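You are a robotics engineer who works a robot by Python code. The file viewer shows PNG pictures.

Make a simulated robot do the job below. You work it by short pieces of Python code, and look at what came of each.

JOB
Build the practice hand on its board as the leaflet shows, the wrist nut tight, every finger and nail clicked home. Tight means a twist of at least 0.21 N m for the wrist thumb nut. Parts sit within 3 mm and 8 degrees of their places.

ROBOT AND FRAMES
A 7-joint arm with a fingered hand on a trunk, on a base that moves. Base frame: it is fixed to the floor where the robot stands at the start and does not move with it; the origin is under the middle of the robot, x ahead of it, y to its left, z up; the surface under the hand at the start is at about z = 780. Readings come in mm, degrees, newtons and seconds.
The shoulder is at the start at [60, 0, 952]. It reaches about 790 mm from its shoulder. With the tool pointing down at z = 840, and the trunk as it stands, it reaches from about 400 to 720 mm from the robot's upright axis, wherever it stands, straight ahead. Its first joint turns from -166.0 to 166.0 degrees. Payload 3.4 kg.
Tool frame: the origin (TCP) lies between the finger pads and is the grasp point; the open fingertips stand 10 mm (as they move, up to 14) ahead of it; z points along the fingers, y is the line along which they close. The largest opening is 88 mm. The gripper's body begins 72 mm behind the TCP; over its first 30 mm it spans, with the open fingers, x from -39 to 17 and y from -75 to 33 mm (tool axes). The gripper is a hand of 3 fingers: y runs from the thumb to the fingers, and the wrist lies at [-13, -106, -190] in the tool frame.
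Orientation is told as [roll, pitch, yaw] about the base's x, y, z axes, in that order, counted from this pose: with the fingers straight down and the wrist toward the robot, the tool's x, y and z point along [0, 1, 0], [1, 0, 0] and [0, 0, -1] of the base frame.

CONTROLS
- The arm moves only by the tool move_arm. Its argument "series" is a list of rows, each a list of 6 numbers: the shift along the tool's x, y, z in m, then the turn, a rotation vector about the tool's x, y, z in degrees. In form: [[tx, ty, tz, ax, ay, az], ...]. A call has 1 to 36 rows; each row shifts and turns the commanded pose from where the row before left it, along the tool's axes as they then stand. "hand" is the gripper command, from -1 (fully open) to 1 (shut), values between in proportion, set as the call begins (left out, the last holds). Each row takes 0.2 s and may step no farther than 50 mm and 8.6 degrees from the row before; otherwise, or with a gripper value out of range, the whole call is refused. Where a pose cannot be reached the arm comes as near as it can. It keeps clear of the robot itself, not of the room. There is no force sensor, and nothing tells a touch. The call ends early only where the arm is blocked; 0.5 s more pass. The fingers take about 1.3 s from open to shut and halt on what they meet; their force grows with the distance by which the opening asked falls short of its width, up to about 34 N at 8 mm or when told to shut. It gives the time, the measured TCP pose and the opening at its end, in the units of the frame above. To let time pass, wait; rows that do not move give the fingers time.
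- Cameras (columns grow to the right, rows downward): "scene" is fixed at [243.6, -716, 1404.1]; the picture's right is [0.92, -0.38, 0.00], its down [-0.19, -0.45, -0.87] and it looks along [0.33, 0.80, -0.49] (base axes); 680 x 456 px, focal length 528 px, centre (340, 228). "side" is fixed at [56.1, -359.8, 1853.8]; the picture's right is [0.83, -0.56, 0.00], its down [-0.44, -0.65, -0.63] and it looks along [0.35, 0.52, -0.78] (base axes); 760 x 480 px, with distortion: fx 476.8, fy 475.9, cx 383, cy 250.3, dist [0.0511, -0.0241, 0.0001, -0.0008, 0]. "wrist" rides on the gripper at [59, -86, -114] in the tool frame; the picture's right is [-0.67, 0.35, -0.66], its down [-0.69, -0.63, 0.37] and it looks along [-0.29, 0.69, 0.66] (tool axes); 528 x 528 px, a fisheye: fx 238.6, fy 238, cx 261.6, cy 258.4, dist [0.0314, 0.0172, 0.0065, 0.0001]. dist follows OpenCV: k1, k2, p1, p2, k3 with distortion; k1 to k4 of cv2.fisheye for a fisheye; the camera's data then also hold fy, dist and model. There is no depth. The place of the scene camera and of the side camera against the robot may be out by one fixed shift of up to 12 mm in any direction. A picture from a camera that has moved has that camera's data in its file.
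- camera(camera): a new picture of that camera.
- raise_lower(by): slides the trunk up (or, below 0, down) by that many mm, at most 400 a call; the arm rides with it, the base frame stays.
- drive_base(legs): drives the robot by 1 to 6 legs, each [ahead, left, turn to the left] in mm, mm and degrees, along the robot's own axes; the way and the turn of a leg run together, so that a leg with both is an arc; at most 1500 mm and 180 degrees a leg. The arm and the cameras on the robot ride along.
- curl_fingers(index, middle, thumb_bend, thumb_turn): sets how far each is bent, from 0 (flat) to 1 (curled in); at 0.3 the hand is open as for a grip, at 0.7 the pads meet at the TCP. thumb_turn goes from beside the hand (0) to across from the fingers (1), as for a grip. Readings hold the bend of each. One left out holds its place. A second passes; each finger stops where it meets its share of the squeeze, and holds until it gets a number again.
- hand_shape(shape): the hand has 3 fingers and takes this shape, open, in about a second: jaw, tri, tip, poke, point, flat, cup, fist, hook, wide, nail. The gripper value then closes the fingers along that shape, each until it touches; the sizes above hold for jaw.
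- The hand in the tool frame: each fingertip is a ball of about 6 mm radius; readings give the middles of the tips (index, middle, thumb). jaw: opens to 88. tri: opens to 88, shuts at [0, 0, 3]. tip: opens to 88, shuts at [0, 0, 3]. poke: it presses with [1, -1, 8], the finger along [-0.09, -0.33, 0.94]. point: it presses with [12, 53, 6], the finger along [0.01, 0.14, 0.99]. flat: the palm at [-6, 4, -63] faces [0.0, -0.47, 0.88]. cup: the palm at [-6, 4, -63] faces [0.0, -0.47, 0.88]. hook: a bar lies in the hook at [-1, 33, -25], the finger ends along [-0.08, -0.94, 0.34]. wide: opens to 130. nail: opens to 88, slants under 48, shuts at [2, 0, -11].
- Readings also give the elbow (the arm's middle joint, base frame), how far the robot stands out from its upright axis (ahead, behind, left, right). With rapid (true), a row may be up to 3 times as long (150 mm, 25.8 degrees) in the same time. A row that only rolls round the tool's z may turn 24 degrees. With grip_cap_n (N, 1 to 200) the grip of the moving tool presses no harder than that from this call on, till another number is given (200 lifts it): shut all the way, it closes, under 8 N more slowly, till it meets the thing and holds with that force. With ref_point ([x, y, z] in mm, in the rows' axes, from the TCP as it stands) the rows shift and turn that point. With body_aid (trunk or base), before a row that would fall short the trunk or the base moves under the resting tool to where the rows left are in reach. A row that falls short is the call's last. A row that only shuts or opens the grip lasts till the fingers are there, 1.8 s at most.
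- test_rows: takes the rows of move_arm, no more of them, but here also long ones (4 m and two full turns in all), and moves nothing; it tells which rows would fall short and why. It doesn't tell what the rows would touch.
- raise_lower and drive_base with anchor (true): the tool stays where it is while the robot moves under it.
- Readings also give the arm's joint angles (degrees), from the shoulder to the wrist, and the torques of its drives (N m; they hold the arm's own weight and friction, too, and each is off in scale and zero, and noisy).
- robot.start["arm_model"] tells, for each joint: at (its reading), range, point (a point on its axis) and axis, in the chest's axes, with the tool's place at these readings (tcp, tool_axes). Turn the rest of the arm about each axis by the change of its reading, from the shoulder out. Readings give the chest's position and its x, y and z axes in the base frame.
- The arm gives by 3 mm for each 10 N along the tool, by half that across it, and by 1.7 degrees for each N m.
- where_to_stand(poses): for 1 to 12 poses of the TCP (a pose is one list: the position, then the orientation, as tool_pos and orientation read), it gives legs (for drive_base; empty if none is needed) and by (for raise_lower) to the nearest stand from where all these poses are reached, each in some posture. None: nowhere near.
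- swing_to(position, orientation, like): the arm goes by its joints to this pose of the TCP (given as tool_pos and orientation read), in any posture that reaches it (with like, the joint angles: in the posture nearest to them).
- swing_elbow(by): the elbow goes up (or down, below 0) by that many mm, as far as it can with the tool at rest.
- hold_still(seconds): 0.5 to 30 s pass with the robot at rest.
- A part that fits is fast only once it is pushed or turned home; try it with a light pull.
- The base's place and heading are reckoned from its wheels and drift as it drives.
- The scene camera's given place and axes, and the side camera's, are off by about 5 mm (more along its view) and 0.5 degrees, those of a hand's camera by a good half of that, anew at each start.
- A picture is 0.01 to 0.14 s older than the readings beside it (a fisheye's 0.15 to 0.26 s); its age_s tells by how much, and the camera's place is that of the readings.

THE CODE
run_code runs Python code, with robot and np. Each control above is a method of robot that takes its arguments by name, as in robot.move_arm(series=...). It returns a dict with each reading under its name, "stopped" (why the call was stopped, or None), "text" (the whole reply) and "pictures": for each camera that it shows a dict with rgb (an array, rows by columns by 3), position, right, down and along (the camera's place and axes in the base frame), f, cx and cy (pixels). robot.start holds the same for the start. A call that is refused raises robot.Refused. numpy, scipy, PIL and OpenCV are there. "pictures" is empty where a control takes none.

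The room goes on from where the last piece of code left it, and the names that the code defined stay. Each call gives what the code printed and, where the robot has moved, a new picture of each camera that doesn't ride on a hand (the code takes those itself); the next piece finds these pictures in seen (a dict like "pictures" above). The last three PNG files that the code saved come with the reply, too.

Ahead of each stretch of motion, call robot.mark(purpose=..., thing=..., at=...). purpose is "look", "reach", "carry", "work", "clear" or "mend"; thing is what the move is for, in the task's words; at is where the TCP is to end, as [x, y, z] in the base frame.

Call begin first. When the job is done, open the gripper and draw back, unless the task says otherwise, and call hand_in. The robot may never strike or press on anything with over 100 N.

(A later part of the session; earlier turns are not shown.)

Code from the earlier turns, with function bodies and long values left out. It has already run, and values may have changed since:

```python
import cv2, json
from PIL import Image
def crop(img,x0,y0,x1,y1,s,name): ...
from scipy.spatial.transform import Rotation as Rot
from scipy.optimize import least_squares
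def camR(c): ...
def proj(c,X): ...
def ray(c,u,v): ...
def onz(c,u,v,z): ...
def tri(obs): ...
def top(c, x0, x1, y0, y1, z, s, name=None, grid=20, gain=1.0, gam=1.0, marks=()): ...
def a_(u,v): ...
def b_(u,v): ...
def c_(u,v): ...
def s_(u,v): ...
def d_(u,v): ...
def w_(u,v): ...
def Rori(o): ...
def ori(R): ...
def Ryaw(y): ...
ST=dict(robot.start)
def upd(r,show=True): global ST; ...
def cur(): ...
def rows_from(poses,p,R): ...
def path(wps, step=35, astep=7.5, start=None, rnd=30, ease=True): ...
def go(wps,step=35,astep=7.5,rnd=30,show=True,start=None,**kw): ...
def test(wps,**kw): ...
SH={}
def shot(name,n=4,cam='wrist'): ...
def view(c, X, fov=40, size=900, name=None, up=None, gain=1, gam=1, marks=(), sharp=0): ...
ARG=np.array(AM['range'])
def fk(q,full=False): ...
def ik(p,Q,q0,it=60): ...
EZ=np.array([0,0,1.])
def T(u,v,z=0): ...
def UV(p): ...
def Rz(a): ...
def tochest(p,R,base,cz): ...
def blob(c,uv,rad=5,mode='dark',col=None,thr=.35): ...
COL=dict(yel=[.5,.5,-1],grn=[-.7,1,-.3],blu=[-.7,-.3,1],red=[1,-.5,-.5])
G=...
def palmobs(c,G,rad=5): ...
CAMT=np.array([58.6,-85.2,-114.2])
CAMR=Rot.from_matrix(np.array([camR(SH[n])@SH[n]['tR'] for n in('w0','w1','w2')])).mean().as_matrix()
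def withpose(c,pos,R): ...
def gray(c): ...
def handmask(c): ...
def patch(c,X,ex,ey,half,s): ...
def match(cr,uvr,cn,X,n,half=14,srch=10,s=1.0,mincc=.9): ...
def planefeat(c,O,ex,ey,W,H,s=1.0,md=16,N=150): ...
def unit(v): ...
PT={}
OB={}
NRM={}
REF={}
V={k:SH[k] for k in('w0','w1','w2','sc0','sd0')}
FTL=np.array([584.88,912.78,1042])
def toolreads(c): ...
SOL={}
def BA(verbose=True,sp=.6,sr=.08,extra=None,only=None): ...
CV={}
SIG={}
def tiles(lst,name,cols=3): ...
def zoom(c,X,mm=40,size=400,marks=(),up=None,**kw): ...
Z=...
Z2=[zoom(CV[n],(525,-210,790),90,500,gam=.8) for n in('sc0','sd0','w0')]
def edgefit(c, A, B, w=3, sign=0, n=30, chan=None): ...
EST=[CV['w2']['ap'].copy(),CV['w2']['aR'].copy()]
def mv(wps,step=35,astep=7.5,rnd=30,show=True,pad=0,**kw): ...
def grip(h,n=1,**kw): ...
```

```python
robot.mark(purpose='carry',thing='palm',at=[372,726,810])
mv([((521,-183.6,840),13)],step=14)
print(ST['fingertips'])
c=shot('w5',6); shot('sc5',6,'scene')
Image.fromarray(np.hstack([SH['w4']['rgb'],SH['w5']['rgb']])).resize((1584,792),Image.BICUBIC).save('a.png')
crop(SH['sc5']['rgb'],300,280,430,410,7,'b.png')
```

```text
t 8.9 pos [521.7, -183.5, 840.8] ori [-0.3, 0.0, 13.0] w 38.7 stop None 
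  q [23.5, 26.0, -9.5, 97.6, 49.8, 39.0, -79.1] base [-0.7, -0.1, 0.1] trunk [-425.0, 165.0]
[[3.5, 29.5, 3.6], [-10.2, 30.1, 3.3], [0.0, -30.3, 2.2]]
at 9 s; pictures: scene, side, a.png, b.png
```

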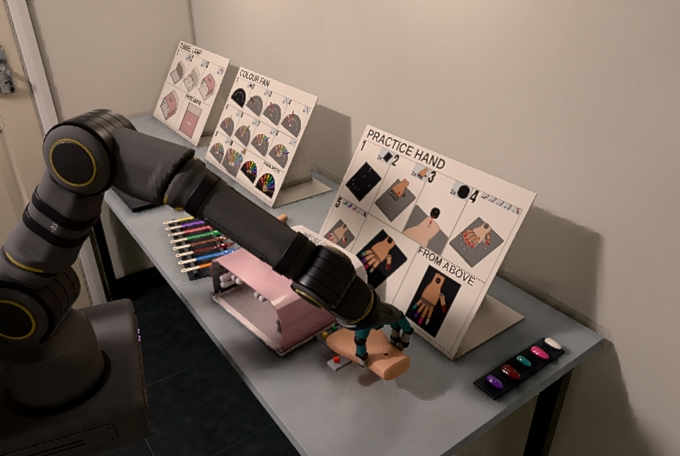

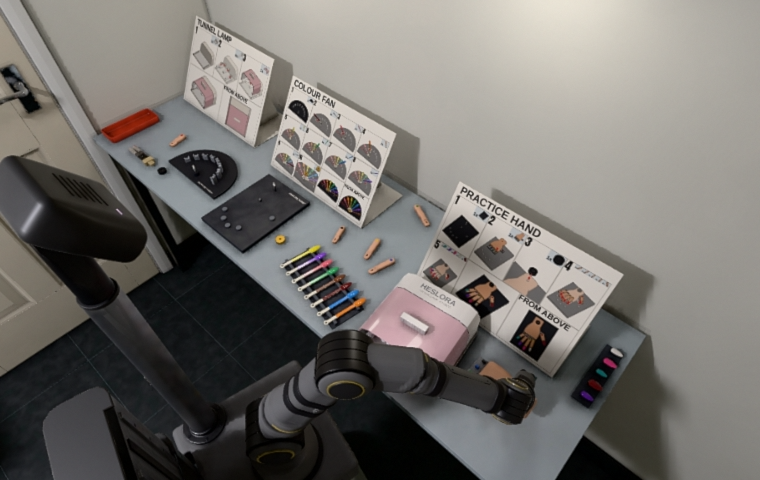

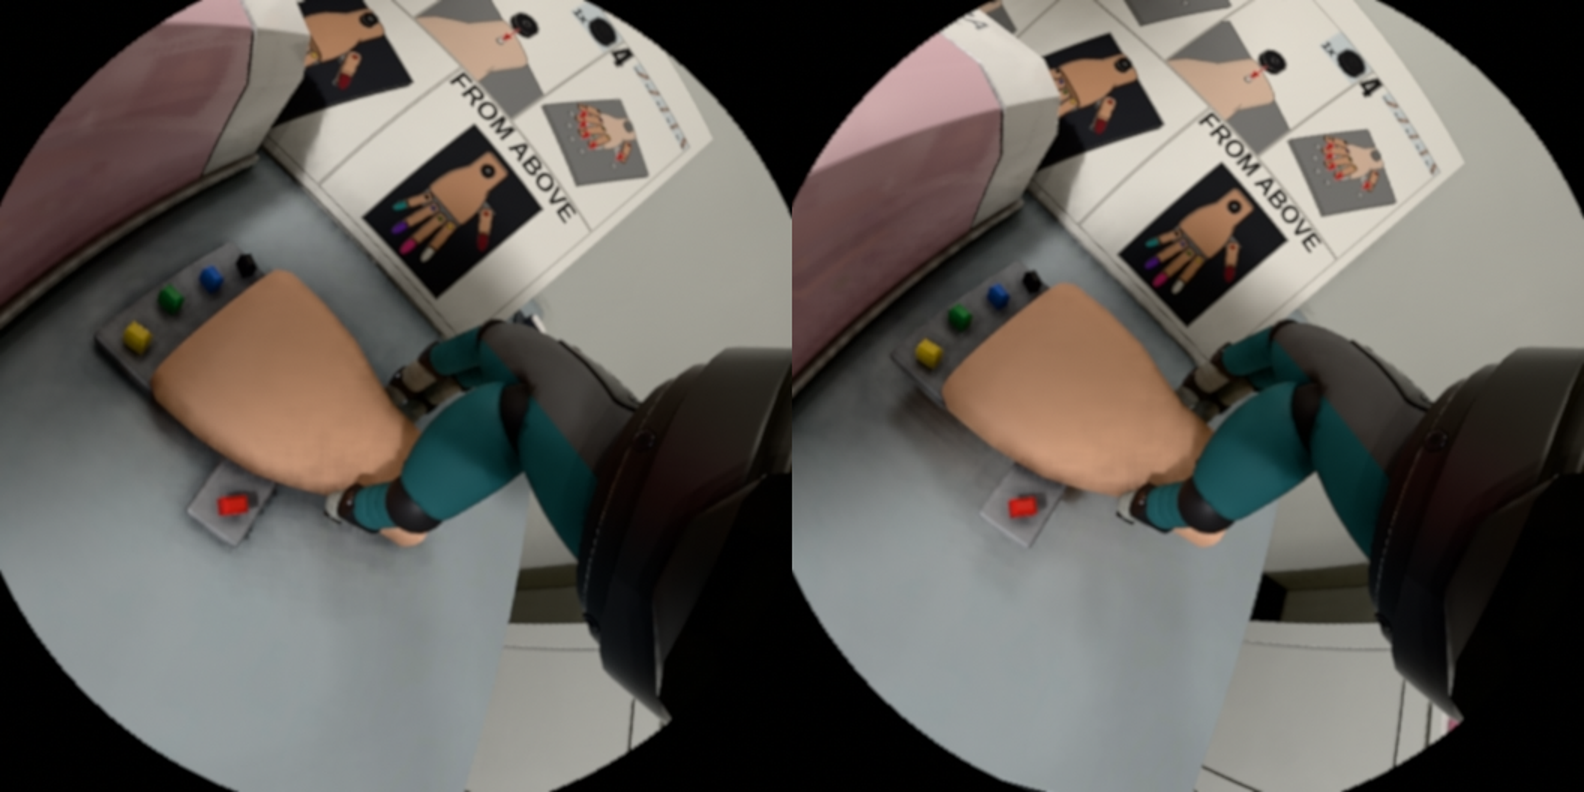

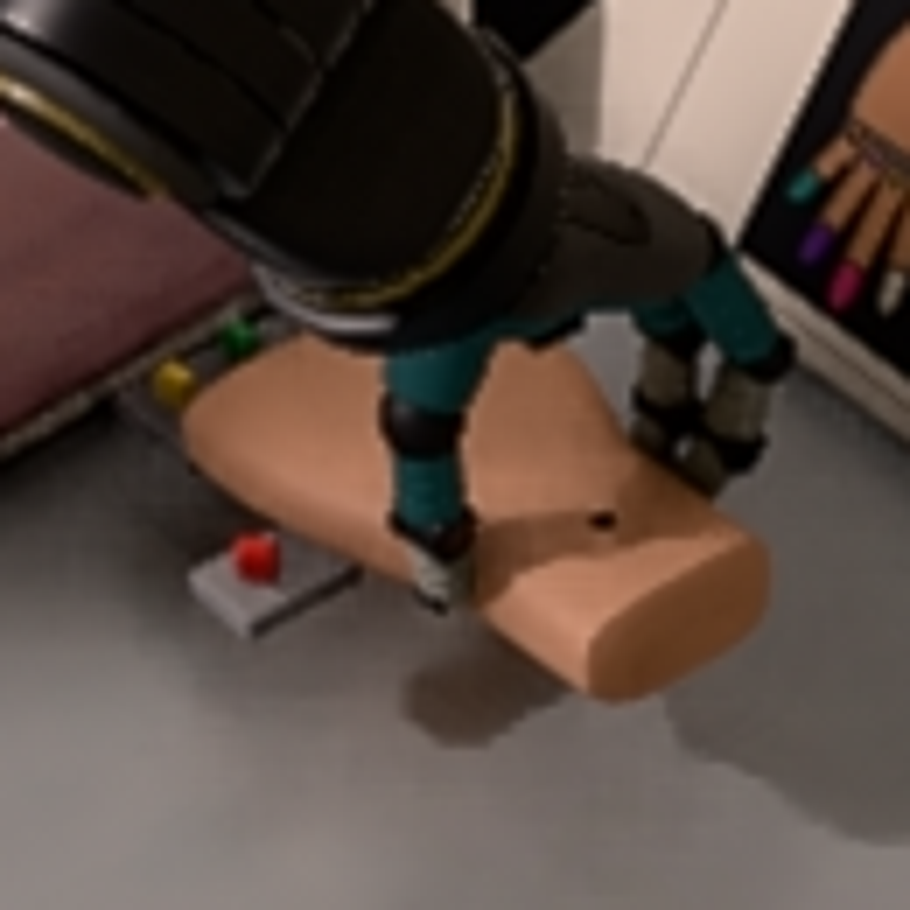

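```python
def addview(n,stand=0,guess=None,refs=None,srch=10):
    c=SH[n]; c['mask']=handmask(c) if 'mask' not in c else c['mask']; gray(c); c['stand']=stand; c['base']=np.array(ST['robot x, y, heading']) if 'base' not in c else c['base']; V[n]=c
    g=guess or camfrom(c,*toolreads(c)); k=0
    for key in list(PT):
        if key in REF:
            r=REF[key]; m=match(CV[r],OB[key][r],g,PT[key],NRM[key],srch=srch,mincc=.88)
            if m: OB[key][n]=m;k+=1
    return k
def camfrom(c,p,R):
    ex=SOL['ex']; return withpose(c,p+R@(CAMT+ex[:3]),CAMR@Rot.from_rotvec(np.radians(ex[3:6])).as_matrix().T@R.T)
def toolcam(c): return camfrom(c,np.zeros(3),np.eye(3))
for n in('w3','w4','w5'): print(addview(n))
STUD=['yel','grn','blu','red']
def studobs(c,guess,rad=10): return {k:blob(c,guess[k],rad,'col',COL[k]) for k in STUD}
s3=studobs(SH['w3'],{k:proj(camfrom(SH['w3'],*toolreads(SH['w3'])),PT[k]) for k in STUD})
for k in STUD: OB[k]['w3']=s3[k]
BA()
s4=studobs(SH['w4'],s3);s5=studobs(SH['w5'],{k:(s4[k][0]-2,s4[k][1]+8*(k!='red')) for k in STUD})
shot('w5b',6); s5b=studobs(SH['w5b'],s5)
print(s3,s4,s5,s5b,sep='\n')
```

```text
34
35
43
w0 [ 0.1   0.09  0.19 -0.05 -0.03  0.04] n 76 med px 0.08 max 9.91
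w1 [ 0.09 -0.22  0.05  0.07  0.05 -0.1 ] n 76 med px 0.06 max 0.50
w2 [-0.23  0.08  0.01 -0.03 -0.02  0.03] n 49 med px 0.04 max 0.99
sc0 [-4.02 -4.3  -8.14  0.08 -0.05  0.17] n 151 med px 0.04 max 3.74
sd0 [ 3.41 -0.86 -7.72 -0.1  -0.17  0.29] n 148 med px 0.04 max 1.52
w3 [0.32 0.19 0.27 0.02 0.   0.02] n 38 med px 0.03 max 0.43
w4 [ 0.12  0.32 -0.16 -0.04  0.01  0.03] n 35 med px 0.03 max 0.25
w5 [-0.38 -0.45 -0.29  0.01 -0.01 -0.03] n 43 med px 0.03 max 0.19
ex [ 0.52  0.08 -0.63 -0.05 -0.21  0.02] sd [1.81 1.81 1.93 0.14 0.16 0.21] []
hole [ 524.13 -198.26  801.23] [1.97 1.93 2.21] {'w0': 0.1, 'w1': 0.2, 'w2': 0.1, 'sc0': 0.1, 'sd0': 0.2}
yel [468.11 -91.08 789.74] [1.91 1.92 2.31] {'w0': 0.2, 'w1': 0.2, 'w2': 0.1, 'sc0': 0.1, 'sd0': 0.2, 'w3': 0.1}
grn [488.17 -82.53 789.91] [1.94 1.93 2.3 ] {'w0': 0.1, 'w1': 0.1, 'w2': 0.1, 'sc0': 0.1, 'sd0': 0.2, 'w3': 0.1}
blu [509.27 -81.17 791.03] [1.97 1.92 2.3 ] {'w0': 0.3, 'w1': 0.5, 'w2': 0.0, 'sc0': 0.2, 'sd0': 0.1, 'w3': 0.4}
blk [528.84 -82.03 789.38] [2.08 1.94 2.61] {'w0': 0.3, 'w1': 0.4, 'w2': 1.0, 'sc0': 1.2, 'sd0': 0.2}
red [ 459.19 -159.    789.56] [1.9  1.9  2.28] {'w0': 0.1, 'w1': 0.2, 'w2': 0.1, 'sc0': 0.1, 'sd0': 0.1, 'w3': 0.1}
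nut [ 125.21 1025.45  786.33] [4.84 7.89 5.47] {'sc0': 0.0, 'sd0': 0.0}
ynut [311.85 547.06 788.95] [3.3  4.64 4.04] {'sc0': 0.0, 'sd0': 0.0}
pad [325.76 624.72 800.48] [3.54 5.07 4.23] {'sc0': 0.1, 'sd0': 0.2}
p1 [224.17 736.43 800.72] [3.86 5.7  4.51] {'sc0': 0.1, 'sd0': 0.1}
p2 [207.44 703.85 800.54] [3.76 5.48 4.4 ] {'sc0': 0.0, 'sd0': 0.0}
p3 [205.8  671.15 799.67] [3.66 5.31 4.32] {'sc0': 0.2, 'sd0': 0.2}
p4 [228.5  643.18 800.59] [3.57 5.12 4.23] {'sc0': 0.0, 'sd0': 0.0}
{'yel': (np.float64(90.4987668715776), np.float64(221.78930291616555)), 'grn': (np.float64(114.16004034346636), np.float64(196.9618892581499)), 'blu': (np.float64(141.75154897547165), np.float64(184.2694405123802)), 'red': (np.float64(149.69930722427404), np.float64(337.7480910989072))}
{'yel': (np.float64(91.14575787082116), np.float64(222.6989289191821)), 'grn': (np.float64(114.01938583545), np.float64(197.35904809562118)), 'blu': (np.float64(140.84205201806282), np.float64(183.3898682629141)), 'red': (np.float64(154.71836177284158), np.float64(336.5126079110373))}
{'yel': (np.float64(90.58822483538314), np.float64(233.52371463955956)), 'grn': (np.float64(111.70315323927606), np.float64(208.988039623819)), 'blu': (np.float64(137.03380003985046), np.float64(194.8278444761001)), 'red': (np.float64(153.13657755293553), np.float64(337.68882868008654))}
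{'yel': (np.float64(90.58975877535805), np.float64(233.53707957046143)), 'grn': (np.float64(111.70265182343823), np.float64(209.01769297730348)), 'blu': (np.float64(137.04395873902612), np.float64(194.83039031682955)), 'red': (np.float64(153.13311288177368), np.float64(337.68678388832615))}
at 9 s; pictures: none, as the robot has not moved
```

```python
PALM={k:PT[k].copy() for k in G}; PY=12.9
Rp0=Rz(PY); PM={k:Rp0.T@(PALM[k]-PALM['hole']) for k in PALM}   # palm frame: origin hole top, +y toward the fingers
print(PM)
bias={k:np.array(s3[k])-proj(CV['w3'],PALM[k]) for k in STUD}
def palmpose(cam,so,extra=(),x0=None):
    def f(x):
        R=Rot.from_rotvec(np.radians(x[3:])).as_matrix()@x0[1]; p=x0[0]+x[:3]
        r=[(proj(cam,p+R@PM[k])+bias[k]-so[k])/.2 for k in so]
        r+=[(proj(c,p+R@PM[k])-uv)/s for c,k,uv,s in extra]
        return np.concatenate(r)
    s=least_squares(f,np.zeros(6)); x=s.x
    print('res',s.fun.round(1),'sd',np.sqrt(np.diag(np.linalg.inv(s.jac.T@s.jac))))
    return x0[0]+x[:3],Rot.from_rotvec(np.radians(x[3:])).as_matrix()@x0[1]
def eul(R): return Rot.from_matrix(R).as_euler('xyz',degrees=True)
p4,R4=palmpose(CV['w4'],s4,x0=(PALM['hole'],Rp0)); print(p4,eul(R4),CV['w4']['aR'].T@(p4-CV['w4']['ap']))
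p5,R5=palmpose(CV['w5'],s5,x0=(PALM['hole']+[0,0,43],Rp0)); print(p5,eul(R5),CV['w5']['aR'].T@(p5-CV['w5']['ap']))
def fixed(n): 
    b=CV['sc0' if n.startswith('sc') else 'sd0']; return withpose(SH[n],b['position'],camR(b))
c=fixed('sc5')
ex=[(c,'hole',np.array(blob(c,(300+602/7-.5,280+520/7-.5),3)),.2),(c,'red',np.array(blob(c,(300+257/7-.5,280+557/7-.5),5,'col',COL['red'])),.3),(c,'yel',np.array(blob(c,(300+175/7-.5,280+380/7-.5),5,'col',COL['yel'])),.3)]
p5,R5=palmpose(CV['w5'],s5,ex,x0=(PALM['hole']+[0,0,43],Rp0)); print(p5,eul(R5),CV['w5']['aR'].T@(p5-CV['w5']['ap']))
```

```text
{'hole': array([0., 0., 0.]), 'yel': array([-30.67, 116.98, -11.49]), 'grn': array([ -9.21, 120.83, -11.32]), 'blu': array([ 11.65, 117.45, -10.2 ]), 'blk': array([ 30.54, 112.24, -11.85]), 'red': array([-54.54,  52.77, -11.67])}
res [ 0.   0.5 -0.7 -1.   0.7  0.7  0.1 -0.2] sd [0.68 0.16 2.74 1.23 0.7  0.29]
[ 527.18 -196.51  803.5 ] [-1.1  -0.09 14.74] [-14.26   3.1   -6.42]
res [ 0.3 -0.1 -0.5  0.1  0.3 -0.  -0.   0. ] sd [0.78 0.42 3.07 1.33 0.64 0.25]
[ 527.1  -195.53  848.69] [-8.09  0.12 14.41] [-12.99   2.77  -8.77]
res [ 1.  -0.2 -0.5 -0.2 -0.3  0.2  0.1  0.2 -0.6 -0.1  0.2  0.3 -0.4  0. ] sd [0.18 0.12 0.37 0.18 0.32 0.1 ]
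[ 527.9  -195.92  845.52] [-6.62  0.42 14.63] [-13.54   3.46  -5.6 ]
at 9 s; pictures: none, as the robot has not moved
```

```python
def follow(q,poses,b,cz,n=8):
    p,R=fk(q); B=Rz(b[2]); p=B@p+[b[0],b[1],cz];R=B@R; worst=0;mg=999
    for P2,R2 in poses:
        rv=Rot.from_matrix(R.T@R2).as_rotvec()
        for t in np.arange(1,n+1)/n:
            q,e=ik(*tochest(p+(P2-p)*t,R@Rot.from_rotvec(rv*t).as_matrix(),b,cz),q,25); worst=max(worst,e); mg=min(mg,np.minimum(q-ARG[:,0],ARG[:,1]-q).min())
        p,R=P2,R2
    return q,worst,mg
qn=np.array(ST['joint angles'])
for bu,bv in [(0,700),(30,700),(30,760),(60,700),(60,760),(60,820)]:
  for cz in (952,):
    b=list(T(bu,bv)[:2])+[13]
    q,e,m=follow(qn,[(T(520,bv-130,950),Ryaw(50)),(T(535,625,860),Ryaw(104.7)),(T(535,625,812),Ryaw(104.7))],b,cz)
    q1,e1,m1=follow(q,[(T(500,700,900),Ryaw(70)),(T(353,971,790),Ryaw(70))],b,cz)
    q2,e2,m2=follow(q1,[(T(549,625,825),Ryaw(13))],b,cz)
    q3,e3,m3=follow(q2,[(T(490,990,790),Ryaw(-75))],b,cz)
    rg=[]
    for sg in(1,-1):
        qq=q2;last=0
        for y in range(10,230,10):
            qq,ee=ik(*tochest(T(549,625,825),Ryaw(13+sg*y),b,cz),qq,25)
            if ee>1: break
            last=sg*y
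        rg.append(last)
    print(bu,bv,cz,'palm %.0f %.0f nut %.0f %.0f thumb %.0f %.0f'%(e,m,e1,m1,e3,m3),rg,q.round(0))
top(CV['sd0'],60,340,900,1200,790,4,'a.png',grid=20)
```

```text
0 700 952 palm 0 26 nut 0 16 thumb 0 8 [110, -140] [  21.   50.    2.   62.   33.   84. -120.]
30 700 952 palm 0 29 nut 0 10 thumb 0 16 [140, -150] [  22.   43.    1.   75.   34.   80. -124.]
30 760 952 palm 0 22 nut 0 3 thumb 0 26 [120, -150] [  27.   50.   -1.   64.   33.   87. -127.]
60 700 952 palm 0 32 nut 0 4 thumb 0 20 [160, -170] [  23.   37.   -0.   85.   34.   78. -128.]
60 760 952 palm 0 25 nut 28 0 thumb 0 19 [150, -170] [  27.   43.   -3.   75.   33.   84. -131.]
60 820 952 palm 0 17 nut 84 0 thumb 0 19 [120, -160] [  32.   51.   -4.   61.   32.   92. -134.]
at 9 s; pictures: a.png
```

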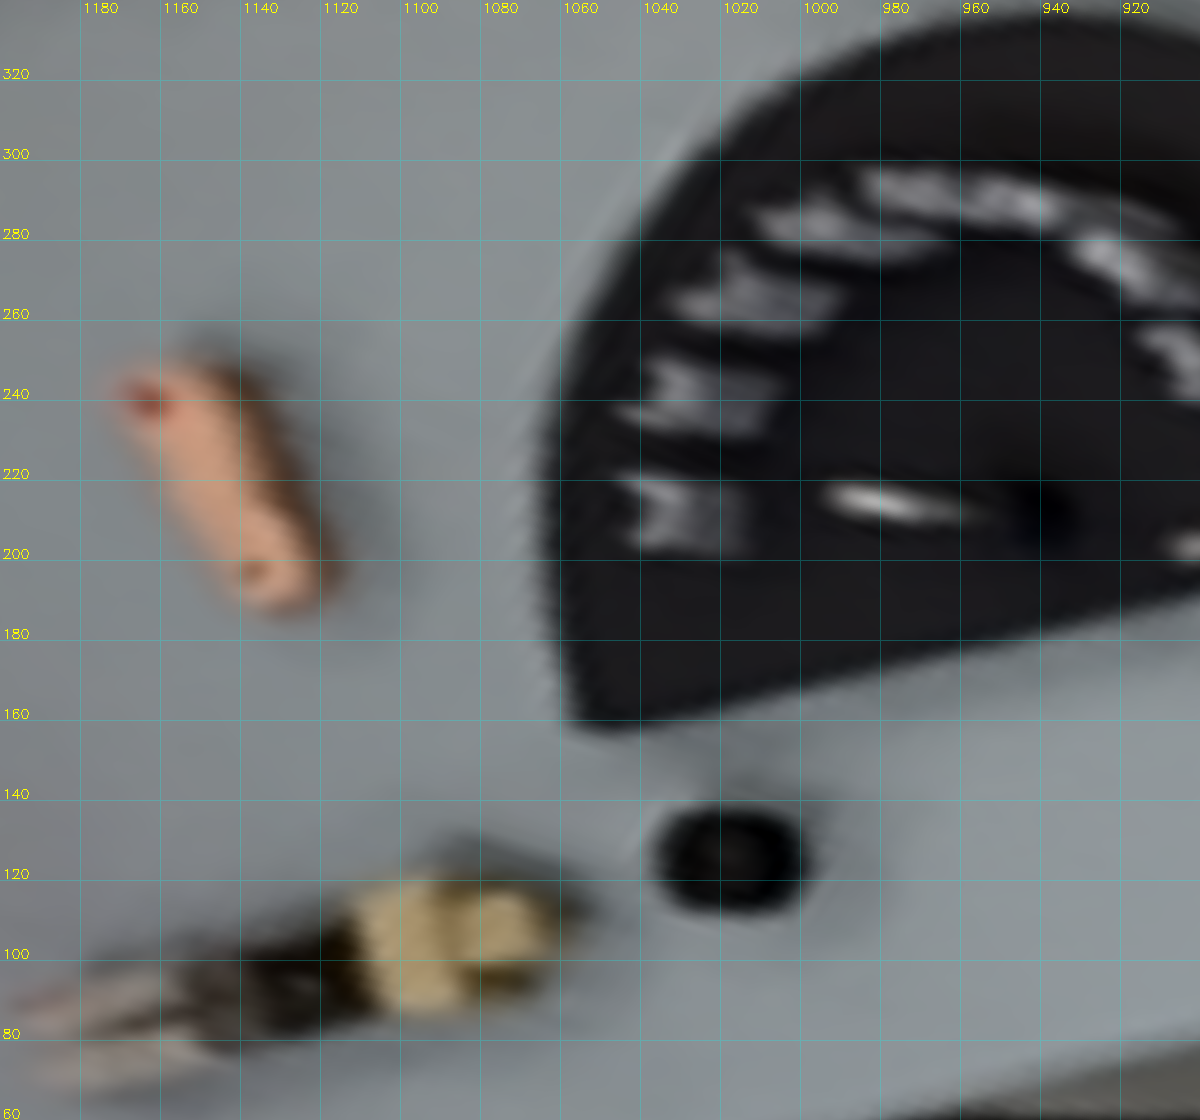

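```python
robot.mark(purpose='carry',thing='palm',at=[372,726,810])
mv([((512,-184,930),18),((440,-190,980),45)],step=28,astep=6)
r=upd(robot.drive_base(legs=[[-10,150,13],[43,590,0]]))
EST=[np.array(r['tool_pos'],float),Rori(r['orientation'])]
c=shot('b0',6); shot('sc6',6,'scene'); shot('sd6',6,'side')
Image.fromarray(c['rgb']).resize((1056,1056),Image.BICUBIC).save('a.png')
print(UV(np.r_[r['robot x, y, heading'][:2],0]))
```

```text
t 11.3 pos [439.2, -190.7, 979.7] ori [0.1, 0.1, 44.8] w 38.1 stop None 
  q [32.3, 16.5, -11.1, 84.1, 40.7, 80.8, -94.9] base [-0.7, -0.1, 0.1] trunk [-425.0, 165.0]
t 15.7 pos [351.9, 641.9, 980.7] ori [0.1, 0.1, 57.8] w 37.8 stop None 
  q [32.2, 16.6, -11.1, 84.1, 40.6, 80.9, -94.8] base [-121.8, 731.7, 12.9] trunk [-425.0, 165.0]
[ 45.92 740.35   0.  ]
at 16 s; pictures: scene, side, a.png
```

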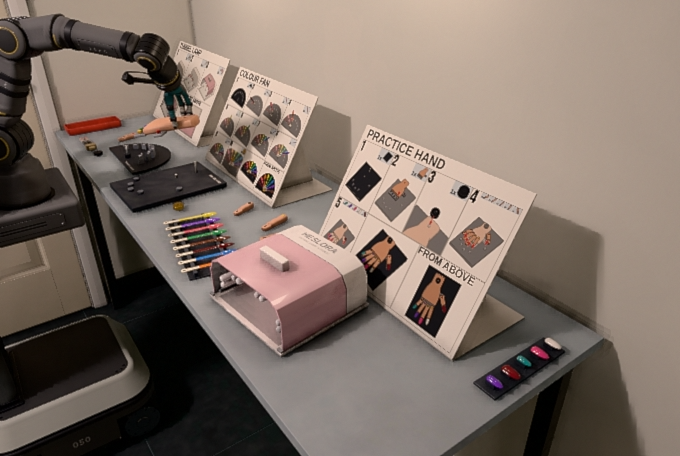

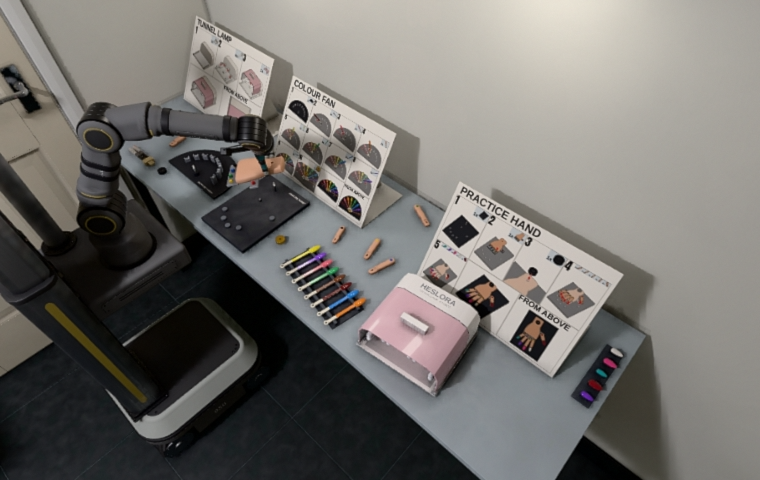

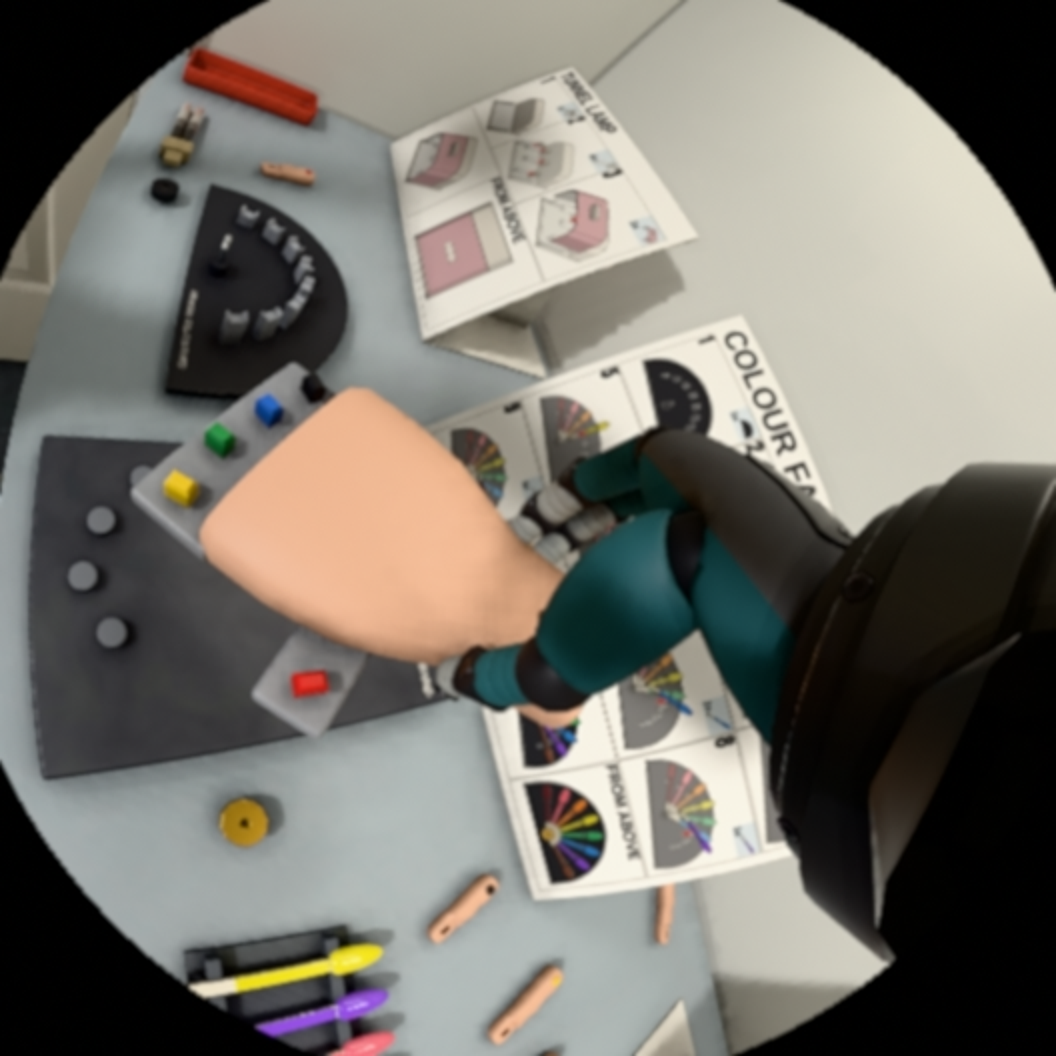

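```python
def palmmask(c):
    m=handmask(c)
    cv2.fillPoly(m,[np.array([(58,245),(148,175),(195,190),(262,250),(300,290),(298,368),(255,368),(215,340),(185,335),(160,375),(118,348),(135,315),(95,285)])],0)
    return m
V['sc0']=dict(V['sc0']);V['sd0']=dict(V['sd0'])
SCF=fixed('sc1');SDF=fixed('sd1')
c=SH['b0'];c['mask']=palmmask(c);c['stand']=1;c['base']=np.array(ST['robot x, y, heading']);gray(c);V['b0']=c
g=camfrom(c,*toolreads(c))
# plane of the fan leaflet from the solved points
def fitplane(keys):
    A=np.array([PT[k] for k in keys]);m=np.median(A,0)
    for i in range(4):
        n=np.linalg.svd(A-A.mean(0))[2][2];d=(A-A.mean(0))@n;A=A[np.abs(d)<max(2.5*d.std(),.3)]
    return A.mean(0),n
Fo,FN=fitplane([k for k in PT if k[0]=='F']);Lo,LN2=fitplane([k for k in PT if k[0]=='L']);print(Fo,FN,Lo,LN2)
im=c['rgb'].copy()
for k in PT:
    if k[0]!='L':
        q=proj(g,PT[k])
        if 0<q[0]<528 and 0<q[1]<528: cv2.circle(im,(int(round(q[0])),int(round(q[1]))),1,(0,255,255),-1)
im[c['mask']==0]//=2
Image.fromarray(im).resize((1056,1056),Image.BICUBIC).save('a.png')
tiles([zoom(x,(388,730,812),70,500,gam=.6,marks=[])['im'] for x in(fixed('sc6'),fixed('sd6'))]+[zoom(x,(330,714,797),70,500,gam=.6)['im'] for x in(fixed('sc6'),fixed('sd6'))],'b.png',2)
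```

```text
[555.24 682.58 915.24] [ 0.84  0.21 -0.5 ] [692.76  -1.49 923.9 ] [ 0.84  0.21 -0.5 ]
at 16 s; pictures: a.png, b.png
```

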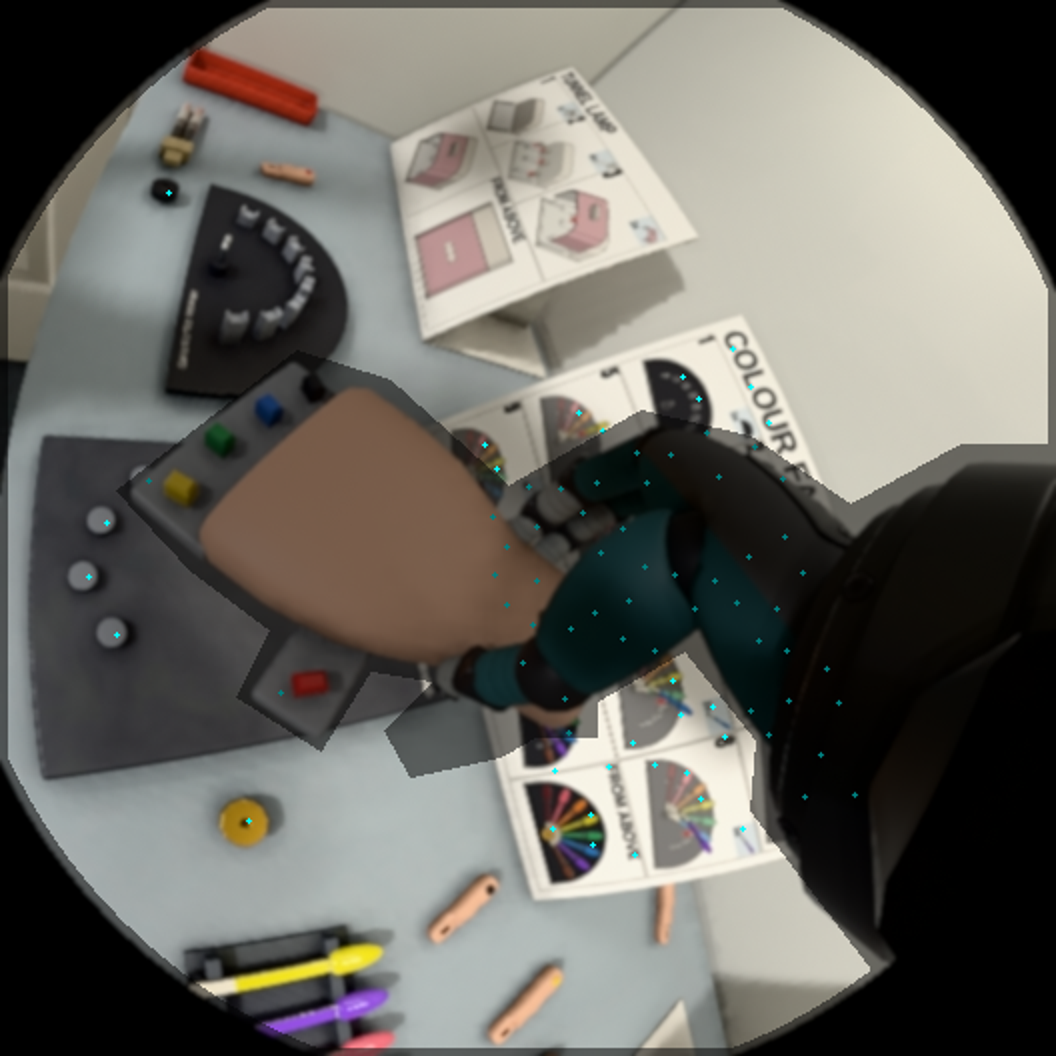

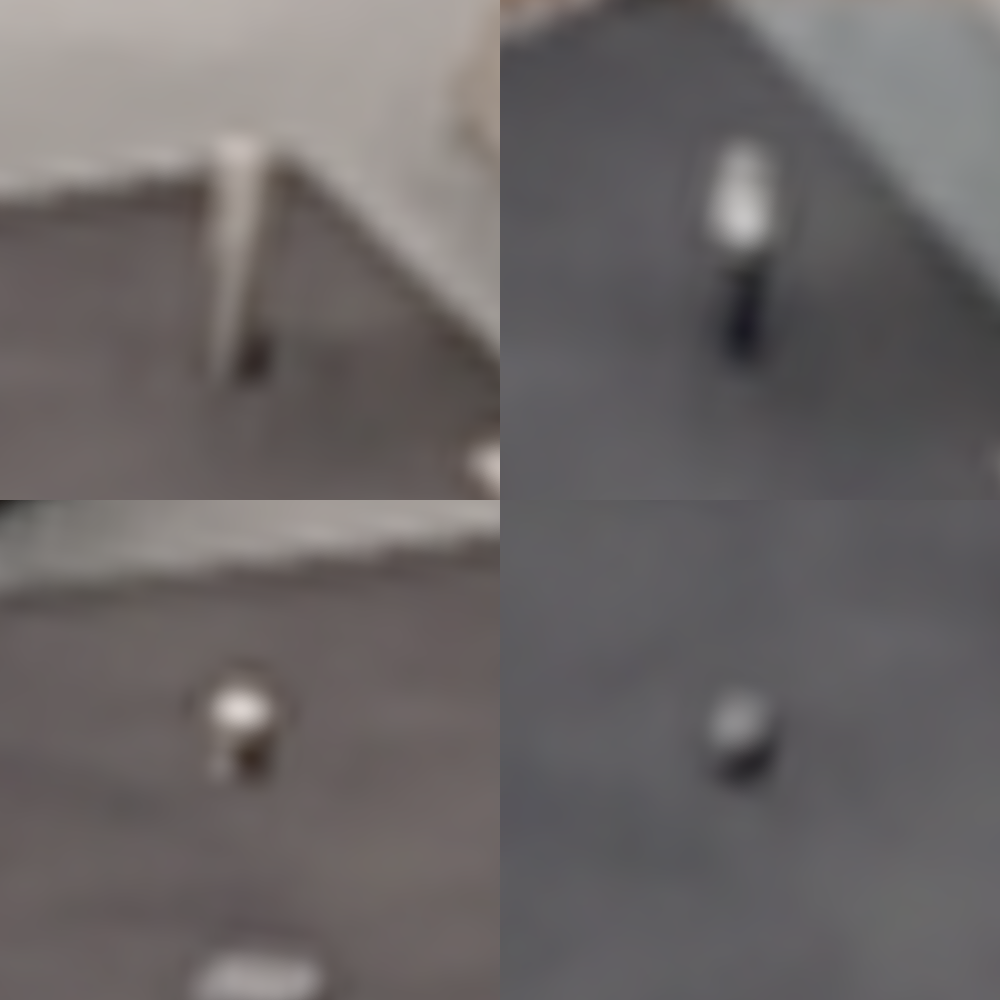

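```python
BOLT=np.array([387.5,731,792.]);PIN=np.array([329,716,792.])
print(UV(BOLT))
dm=cv2.distanceTransform(SH['b0']['mask'],cv2.DIST_L2,3)
def vis(p,R,X):
    q=proj(camfrom(SH['b0'],p,R),X)
    return dm[int(q[1]),int(q[0])] if 0<=q[0]<528 and 0<=q[1]<528 else 0
for z,yaw in[(950,75),(920,90),(900,104),(870,104)]:
    print(z,yaw)
    for u in range(580,420,-20):
        print(u,' '.join('%3d'%min(vis(T(u,v,z),Ryaw(yaw),BOLT+[0,0,h]) for h in(0,17,35)) for v in range(740,500,-20)))
print('   ',' '.join('%3d'%v for v in range(740,500,-20)))
```

```text
[542.01 625.1  792.  ]
950 75
580  58  50  33  15   0   0   0   0   0   0   0   0
560  61  44  26   6   0   0   0   0   0   0   0   0
540  54  38  21   5   0   0   0   0   0   0   0   0
520  53  36  17   8   0   3   0   0   0   0   0   0
500  46  29  13   0   0   0   0   0   0   0   0   0
480  40  25  10   0   0   0   0   0   0   0   0   0
460  42  27  13   0   0   0   0   0   0   0   0   0
440  43  29  16   1   0   0   0   0   0   0   0   0
920 90
580  46  52  30   6   0   0   0   0   0   0   0   0
560  57  47  26   2   0   0   0   0   0   0   0   0
540  65  45  23   3   0   0   0   0   0   0   0   0
520  63  46  28  10   0   3   0   0   0   0   0   0
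500  65  45  24   5   0   0   0   0   0   0   0   0
480  62  43  23   8   0   0   0   0   0   0   0   0
460  61  45  30  15   0   0   0   0   0   0   0   0
440  60  52  36  21   7   0   0   0   0   0   0   0
900 104
580  42  43  18   0   0   0   0   0   0   0   0   0
560  48  45  20   0   0   0   0   0   0   0   0   0
540  54  47  23   0   0   0   0   0   0   0   0   0
520  57  49  27  14   0   0   0   0   0   0   0   0
500  56  57  36  12   0   0   0   0   0   0   0   0
480  47  60  38  18   2   0   0   0   0   0   0   0
460  40  60  42  28  14   0   0   0   0   0   0   0
440  34  54  53  39  25  11   0   0   0   0   0   0
870 104
580  36  46  16   0   0   0   0   0   0   0   0   0
560  43  47  18   0   0   0   0   0   0   0   0   0
540  48  50  23   3   3   0   0   0   0   0   0   0
520  52  52  33   4   0   0   0   0   0   0   0   0
500  42  61  36  12   0   0   0   0   0   0   0   0
480  34  58  40  23   7   0   0   0   0   0   0   0
460  27  50  52  36  20   5   0   0   0   0   0   0
440  22  44  63  47  32  19   5   0   0   0   0   0
    740 720 700 680 660 640 620 600 580 560 540 520
at 16 s; pictures: none, as the robot has not moved
```

```python
def addfeat(prefix,ref,cam,O,ex,ey,W,H,others,s=1.0,md=16,N=120,minobs=2,half=14):
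    n=np.cross(ex,ey);xs=np.arange(0,W,s);ys=np.arange(0,H,s); Pp=O+xs[None,:,None]*ex+ys[:,None,None]*ey
    uv=proj(cam,Pp).astype(np.float32); im=cv2.remap(gray(cam),uv[...,0],uv[...,1],cv2.INTER_CUBIC)
    ok=cv2.erode(cv2.remap(cam['mask'],uv[...,0],uv[...,1],cv2.INTER_NEAREST),np.ones((2*half+3,2*half+3),np.uint8),borderValue=0)
    f=cv2.goodFeaturesToTrack(im,N,.02,md/s,mask=ok,blockSize=11);k=0
    for i,p in enumerate([] if f is None else f[:,0]):
        X=O+p[0]*s*ex+p[1]*s*ey; u=tuple(proj(cam,X)); o={ref:u}
        for nme,(cc,ss) in others.items():
            m=match(cam,u,cc,X,n,srch=10,s=ss,half=half,mincc=.85)
            if m:o[nme]=m
        if len(o)>=minobs: key=prefix+str(i);PT[key]=X;OB[key]=o;NRM[key]=n;REF[key]=ref;k+=1
    return k
EB=unit([np.cos(np.radians(14.3)),np.sin(np.radians(14.3)),0]);EBV=np.array([-EB[1],EB[0],0])
ley=unit(-EZ*np.cos(np.radians(30))-EB*.5)
FO=FTL-FN*((FTL-Fo)@FN)+EBV*-8
print(addfeat('Fb','b0',g,FO,-EBV,ley,420,300,{'sc0':(SCF,1.5),'sd0':(SDF,1.5)}))
a=tri([(SCF,180,41.5),(SDF,196,15.5)]);b=onz(g,423/2,340/2,780);print(a,b,onz(SDF,255,147,780),onz(g,390/2,145/2,780))
for k in list(PT):
    if k[0]=='F' and k[1]!='b':
        m=match(SDF,OB[k]['sd0'],g,PT[k],FN,srch=8,s=1.5,half=12,mincc=.85)
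        if m: OB[k]['b0']=m
for k,uv,mode in[('p2',(50,260),'bright'),('p3',(41,288),'bright'),('p4',(56,316),'bright')]: OB[k]['b0']=blob(c,uv,9,mode)
OB['ynut']['b0']=blob(c,(122,411),3); OB['nut']['b0']=blob(c,(82,95),9);SIG['nut']=1.5
BA()
sb0=studobs(c,dict(yel=(90.3,244),grn=(110,219),blu=(134,204),red=(154,341)))
Rtp=CV['w5']['aR'].T@R5;ptp=CV['w5']['aR'].T@(p5-CV['w5']['ap'])
pt,Rt=palmpose(toolcam(c),sb0,x0=(ptp,Rtp));print(pt,eul(Ryaw(0)@Rt))
```

```text
25
(array([ 468.58, 1429.35, 1033.94]), [1.01, 1.01]) [422.32 982.35 780.  ] [427.84 976.22 780.  ] [ 320.04 1392.36  780.  ]
w0 [ 0.17 -0.06  0.32 -0.06 -0.04  0.03] n 76 med px 0.08 max 9.89
w1 [ 0.14 -0.28  0.07  0.08  0.05 -0.1 ] n 76 med px 0.06 max 0.49
w2 [-0.24  0.11 -0.01 -0.02 -0.02  0.03] n 49 med px 0.04 max 0.96
sc0 [-3.47 -5.1  -9.28  0.2  -0.01  0.17] n 176 med px 0.05 max 3.74
sd0 [ 4.56 -2.25 -7.6   0.01 -0.11  0.28] n 173 med px 0.05 max 1.52
w3 [ 0.27  0.28  0.23  0.02 -0.    0.03] n 38 med px 0.03 max 0.43
w4 [ 0.06  0.41 -0.19 -0.03  0.01  0.03] n 35 med px 0.03 max 0.25
w5 [-0.4  -0.43 -0.3   0.01 -0.01 -0.03] n 43 med px 0.03 max 0.18
b0 [ 0.01  0.   -0.06 -0.03  0.   -0.  ] n 43 med px 0.04 max 0.72
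ex [ 0.73  0.47 -0.68  0.   -0.11  0.05] sd [1.76 1.73 1.93 0.12 0.07 0.19] [(1, array([ 4.48,  0.85, -0.06]))]
hole [ 524.34 -197.79  800.91] [1.88 1.85 2.19] {'w0': 0.1, 'w1': 0.2, 'w2': 0.1, 'sc0': 0.1, 'sd0': 0.2}
yel [468.32 -90.47 789.61] [1.78 1.8  2.3 ] {'w0': 0.2, 'w1': 0.2, 'w2': 0.1, 'sc0': 0.1, 'sd0': 0.2, 'w3': 0.1}
grn [488.4  -81.93 789.79] [1.8  1.81 2.29] {'w0': 0.1, 'w1': 0.1, 'w2': 0.1, 'sc0': 0.1, 'sd0': 0.2, 'w3': 0.1}
blu [509.5  -80.58 790.9 ] [1.84 1.82 2.29] {'w0': 0.3, 'w1': 0.5, 'w2': 0.0, 'sc0': 0.2, 'sd0': 0.1, 'w3': 0.4}
blk [529.1  -81.45 789.18] [1.95 1.84 2.59] {'w0': 0.3, 'w1': 0.4, 'w2': 1.0, 'sc0': 1.2, 'sd0': 0.2}
red [ 459.36 -158.47  789.33] [1.81 1.8  2.27] {'w0': 0.1, 'w1': 0.2, 'w2': 0.1, 'sc0': 0.1, 'sd0': 0.2, 'w3': 0.1}
nut [ 126.15 1025.05  787.67] [ 5.08 11.38  7.54] {'sc0': 0.5, 'sd0': 0.6, 'b0': 0.7}
ynut [312.09 547.04 790.79] [2.86 2.77 2.51] {'sc0': 0.1, 'sd0': 0.1, 'b0': 0.0}
pad [326.09 625.47 801.93] [3.18 4.87 3.56] {'sc0': 0.1, 'sd0': 0.2}
p1 [224.5  737.25 802.46] [3.48 5.44 3.65] {'sc0': 0.1, 'sd0': 0.1}
p2 [207.67 705.09 802.03] [3.29 3.34 2.76] {'sc0': 0.0, 'sd0': 0.1, 'b0': 0.0}
p3 [206.09 671.36 801.65] [3.21 3.23 2.7 ] {'sc0': 0.2, 'sd0': 0.2, 'b0': 0.0}
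p4 [228.59 644.2  802.05] [3.12 3.12 2.64] {'sc0': 0.1, 'sd0': 0.1, 'b0': 0.1}
res [ 0.1 -0.6  0.6  1.  -0.6 -0.6 -0.   0.2] sd [0.7  0.66 3.17 0.45 1.43 0.22]
[-12.19   3.61  -8.43] [-11.08   0.71   2.63]
at 16 s; pictures: none, as the robot has not moved
```

```python
EST=[CV['b0']['ap'].copy(),CV['b0']['aR'].copy()]
def toolfor(ph,Rw,pt,Rt):
    R=Rw@Rt.T; return ph-R@pt,R
Rt_use=Ryaw(0).T@Rot.from_euler('xyz',[-10.5,0.5,2.5],degrees=True).as_matrix()
tp,tR=toolfor(T(487,668,872),Rz(100),np.array([-12.6,3.6,-6.5]),Rt_use); print(tp,ori(tR))
mv([(tp,tR)],step=25,astep=6)
c=shot('b1',6); shot('sc7',6,'scene'); shot('sd7',6,'side')
Image.fromarray(c['rgb']).resize((1056,1056),Image.BICUBIC).save('a.png')
tiles([zoom(fixed(n),T(450,650,850),240,700,gam=.8)['im'] for n in('sc7','sd7')],'b.png',2)
```

```text
[311.26 755.1  867.91] [10.51 -0.04 97.45]
t 17.9 pos [306.9, 754.9, 867.0] ori [10.7, -0.2, 97.3] w 0.0 stop None 
  q [23.5, 26.9, -1.2, 91.4, 32.0, 85.8, -114.9] base [-121.8, 731.5, 12.9] trunk [-425.0, 165.0]
at 19 s; pictures: scene, side, a.png, b.png
```

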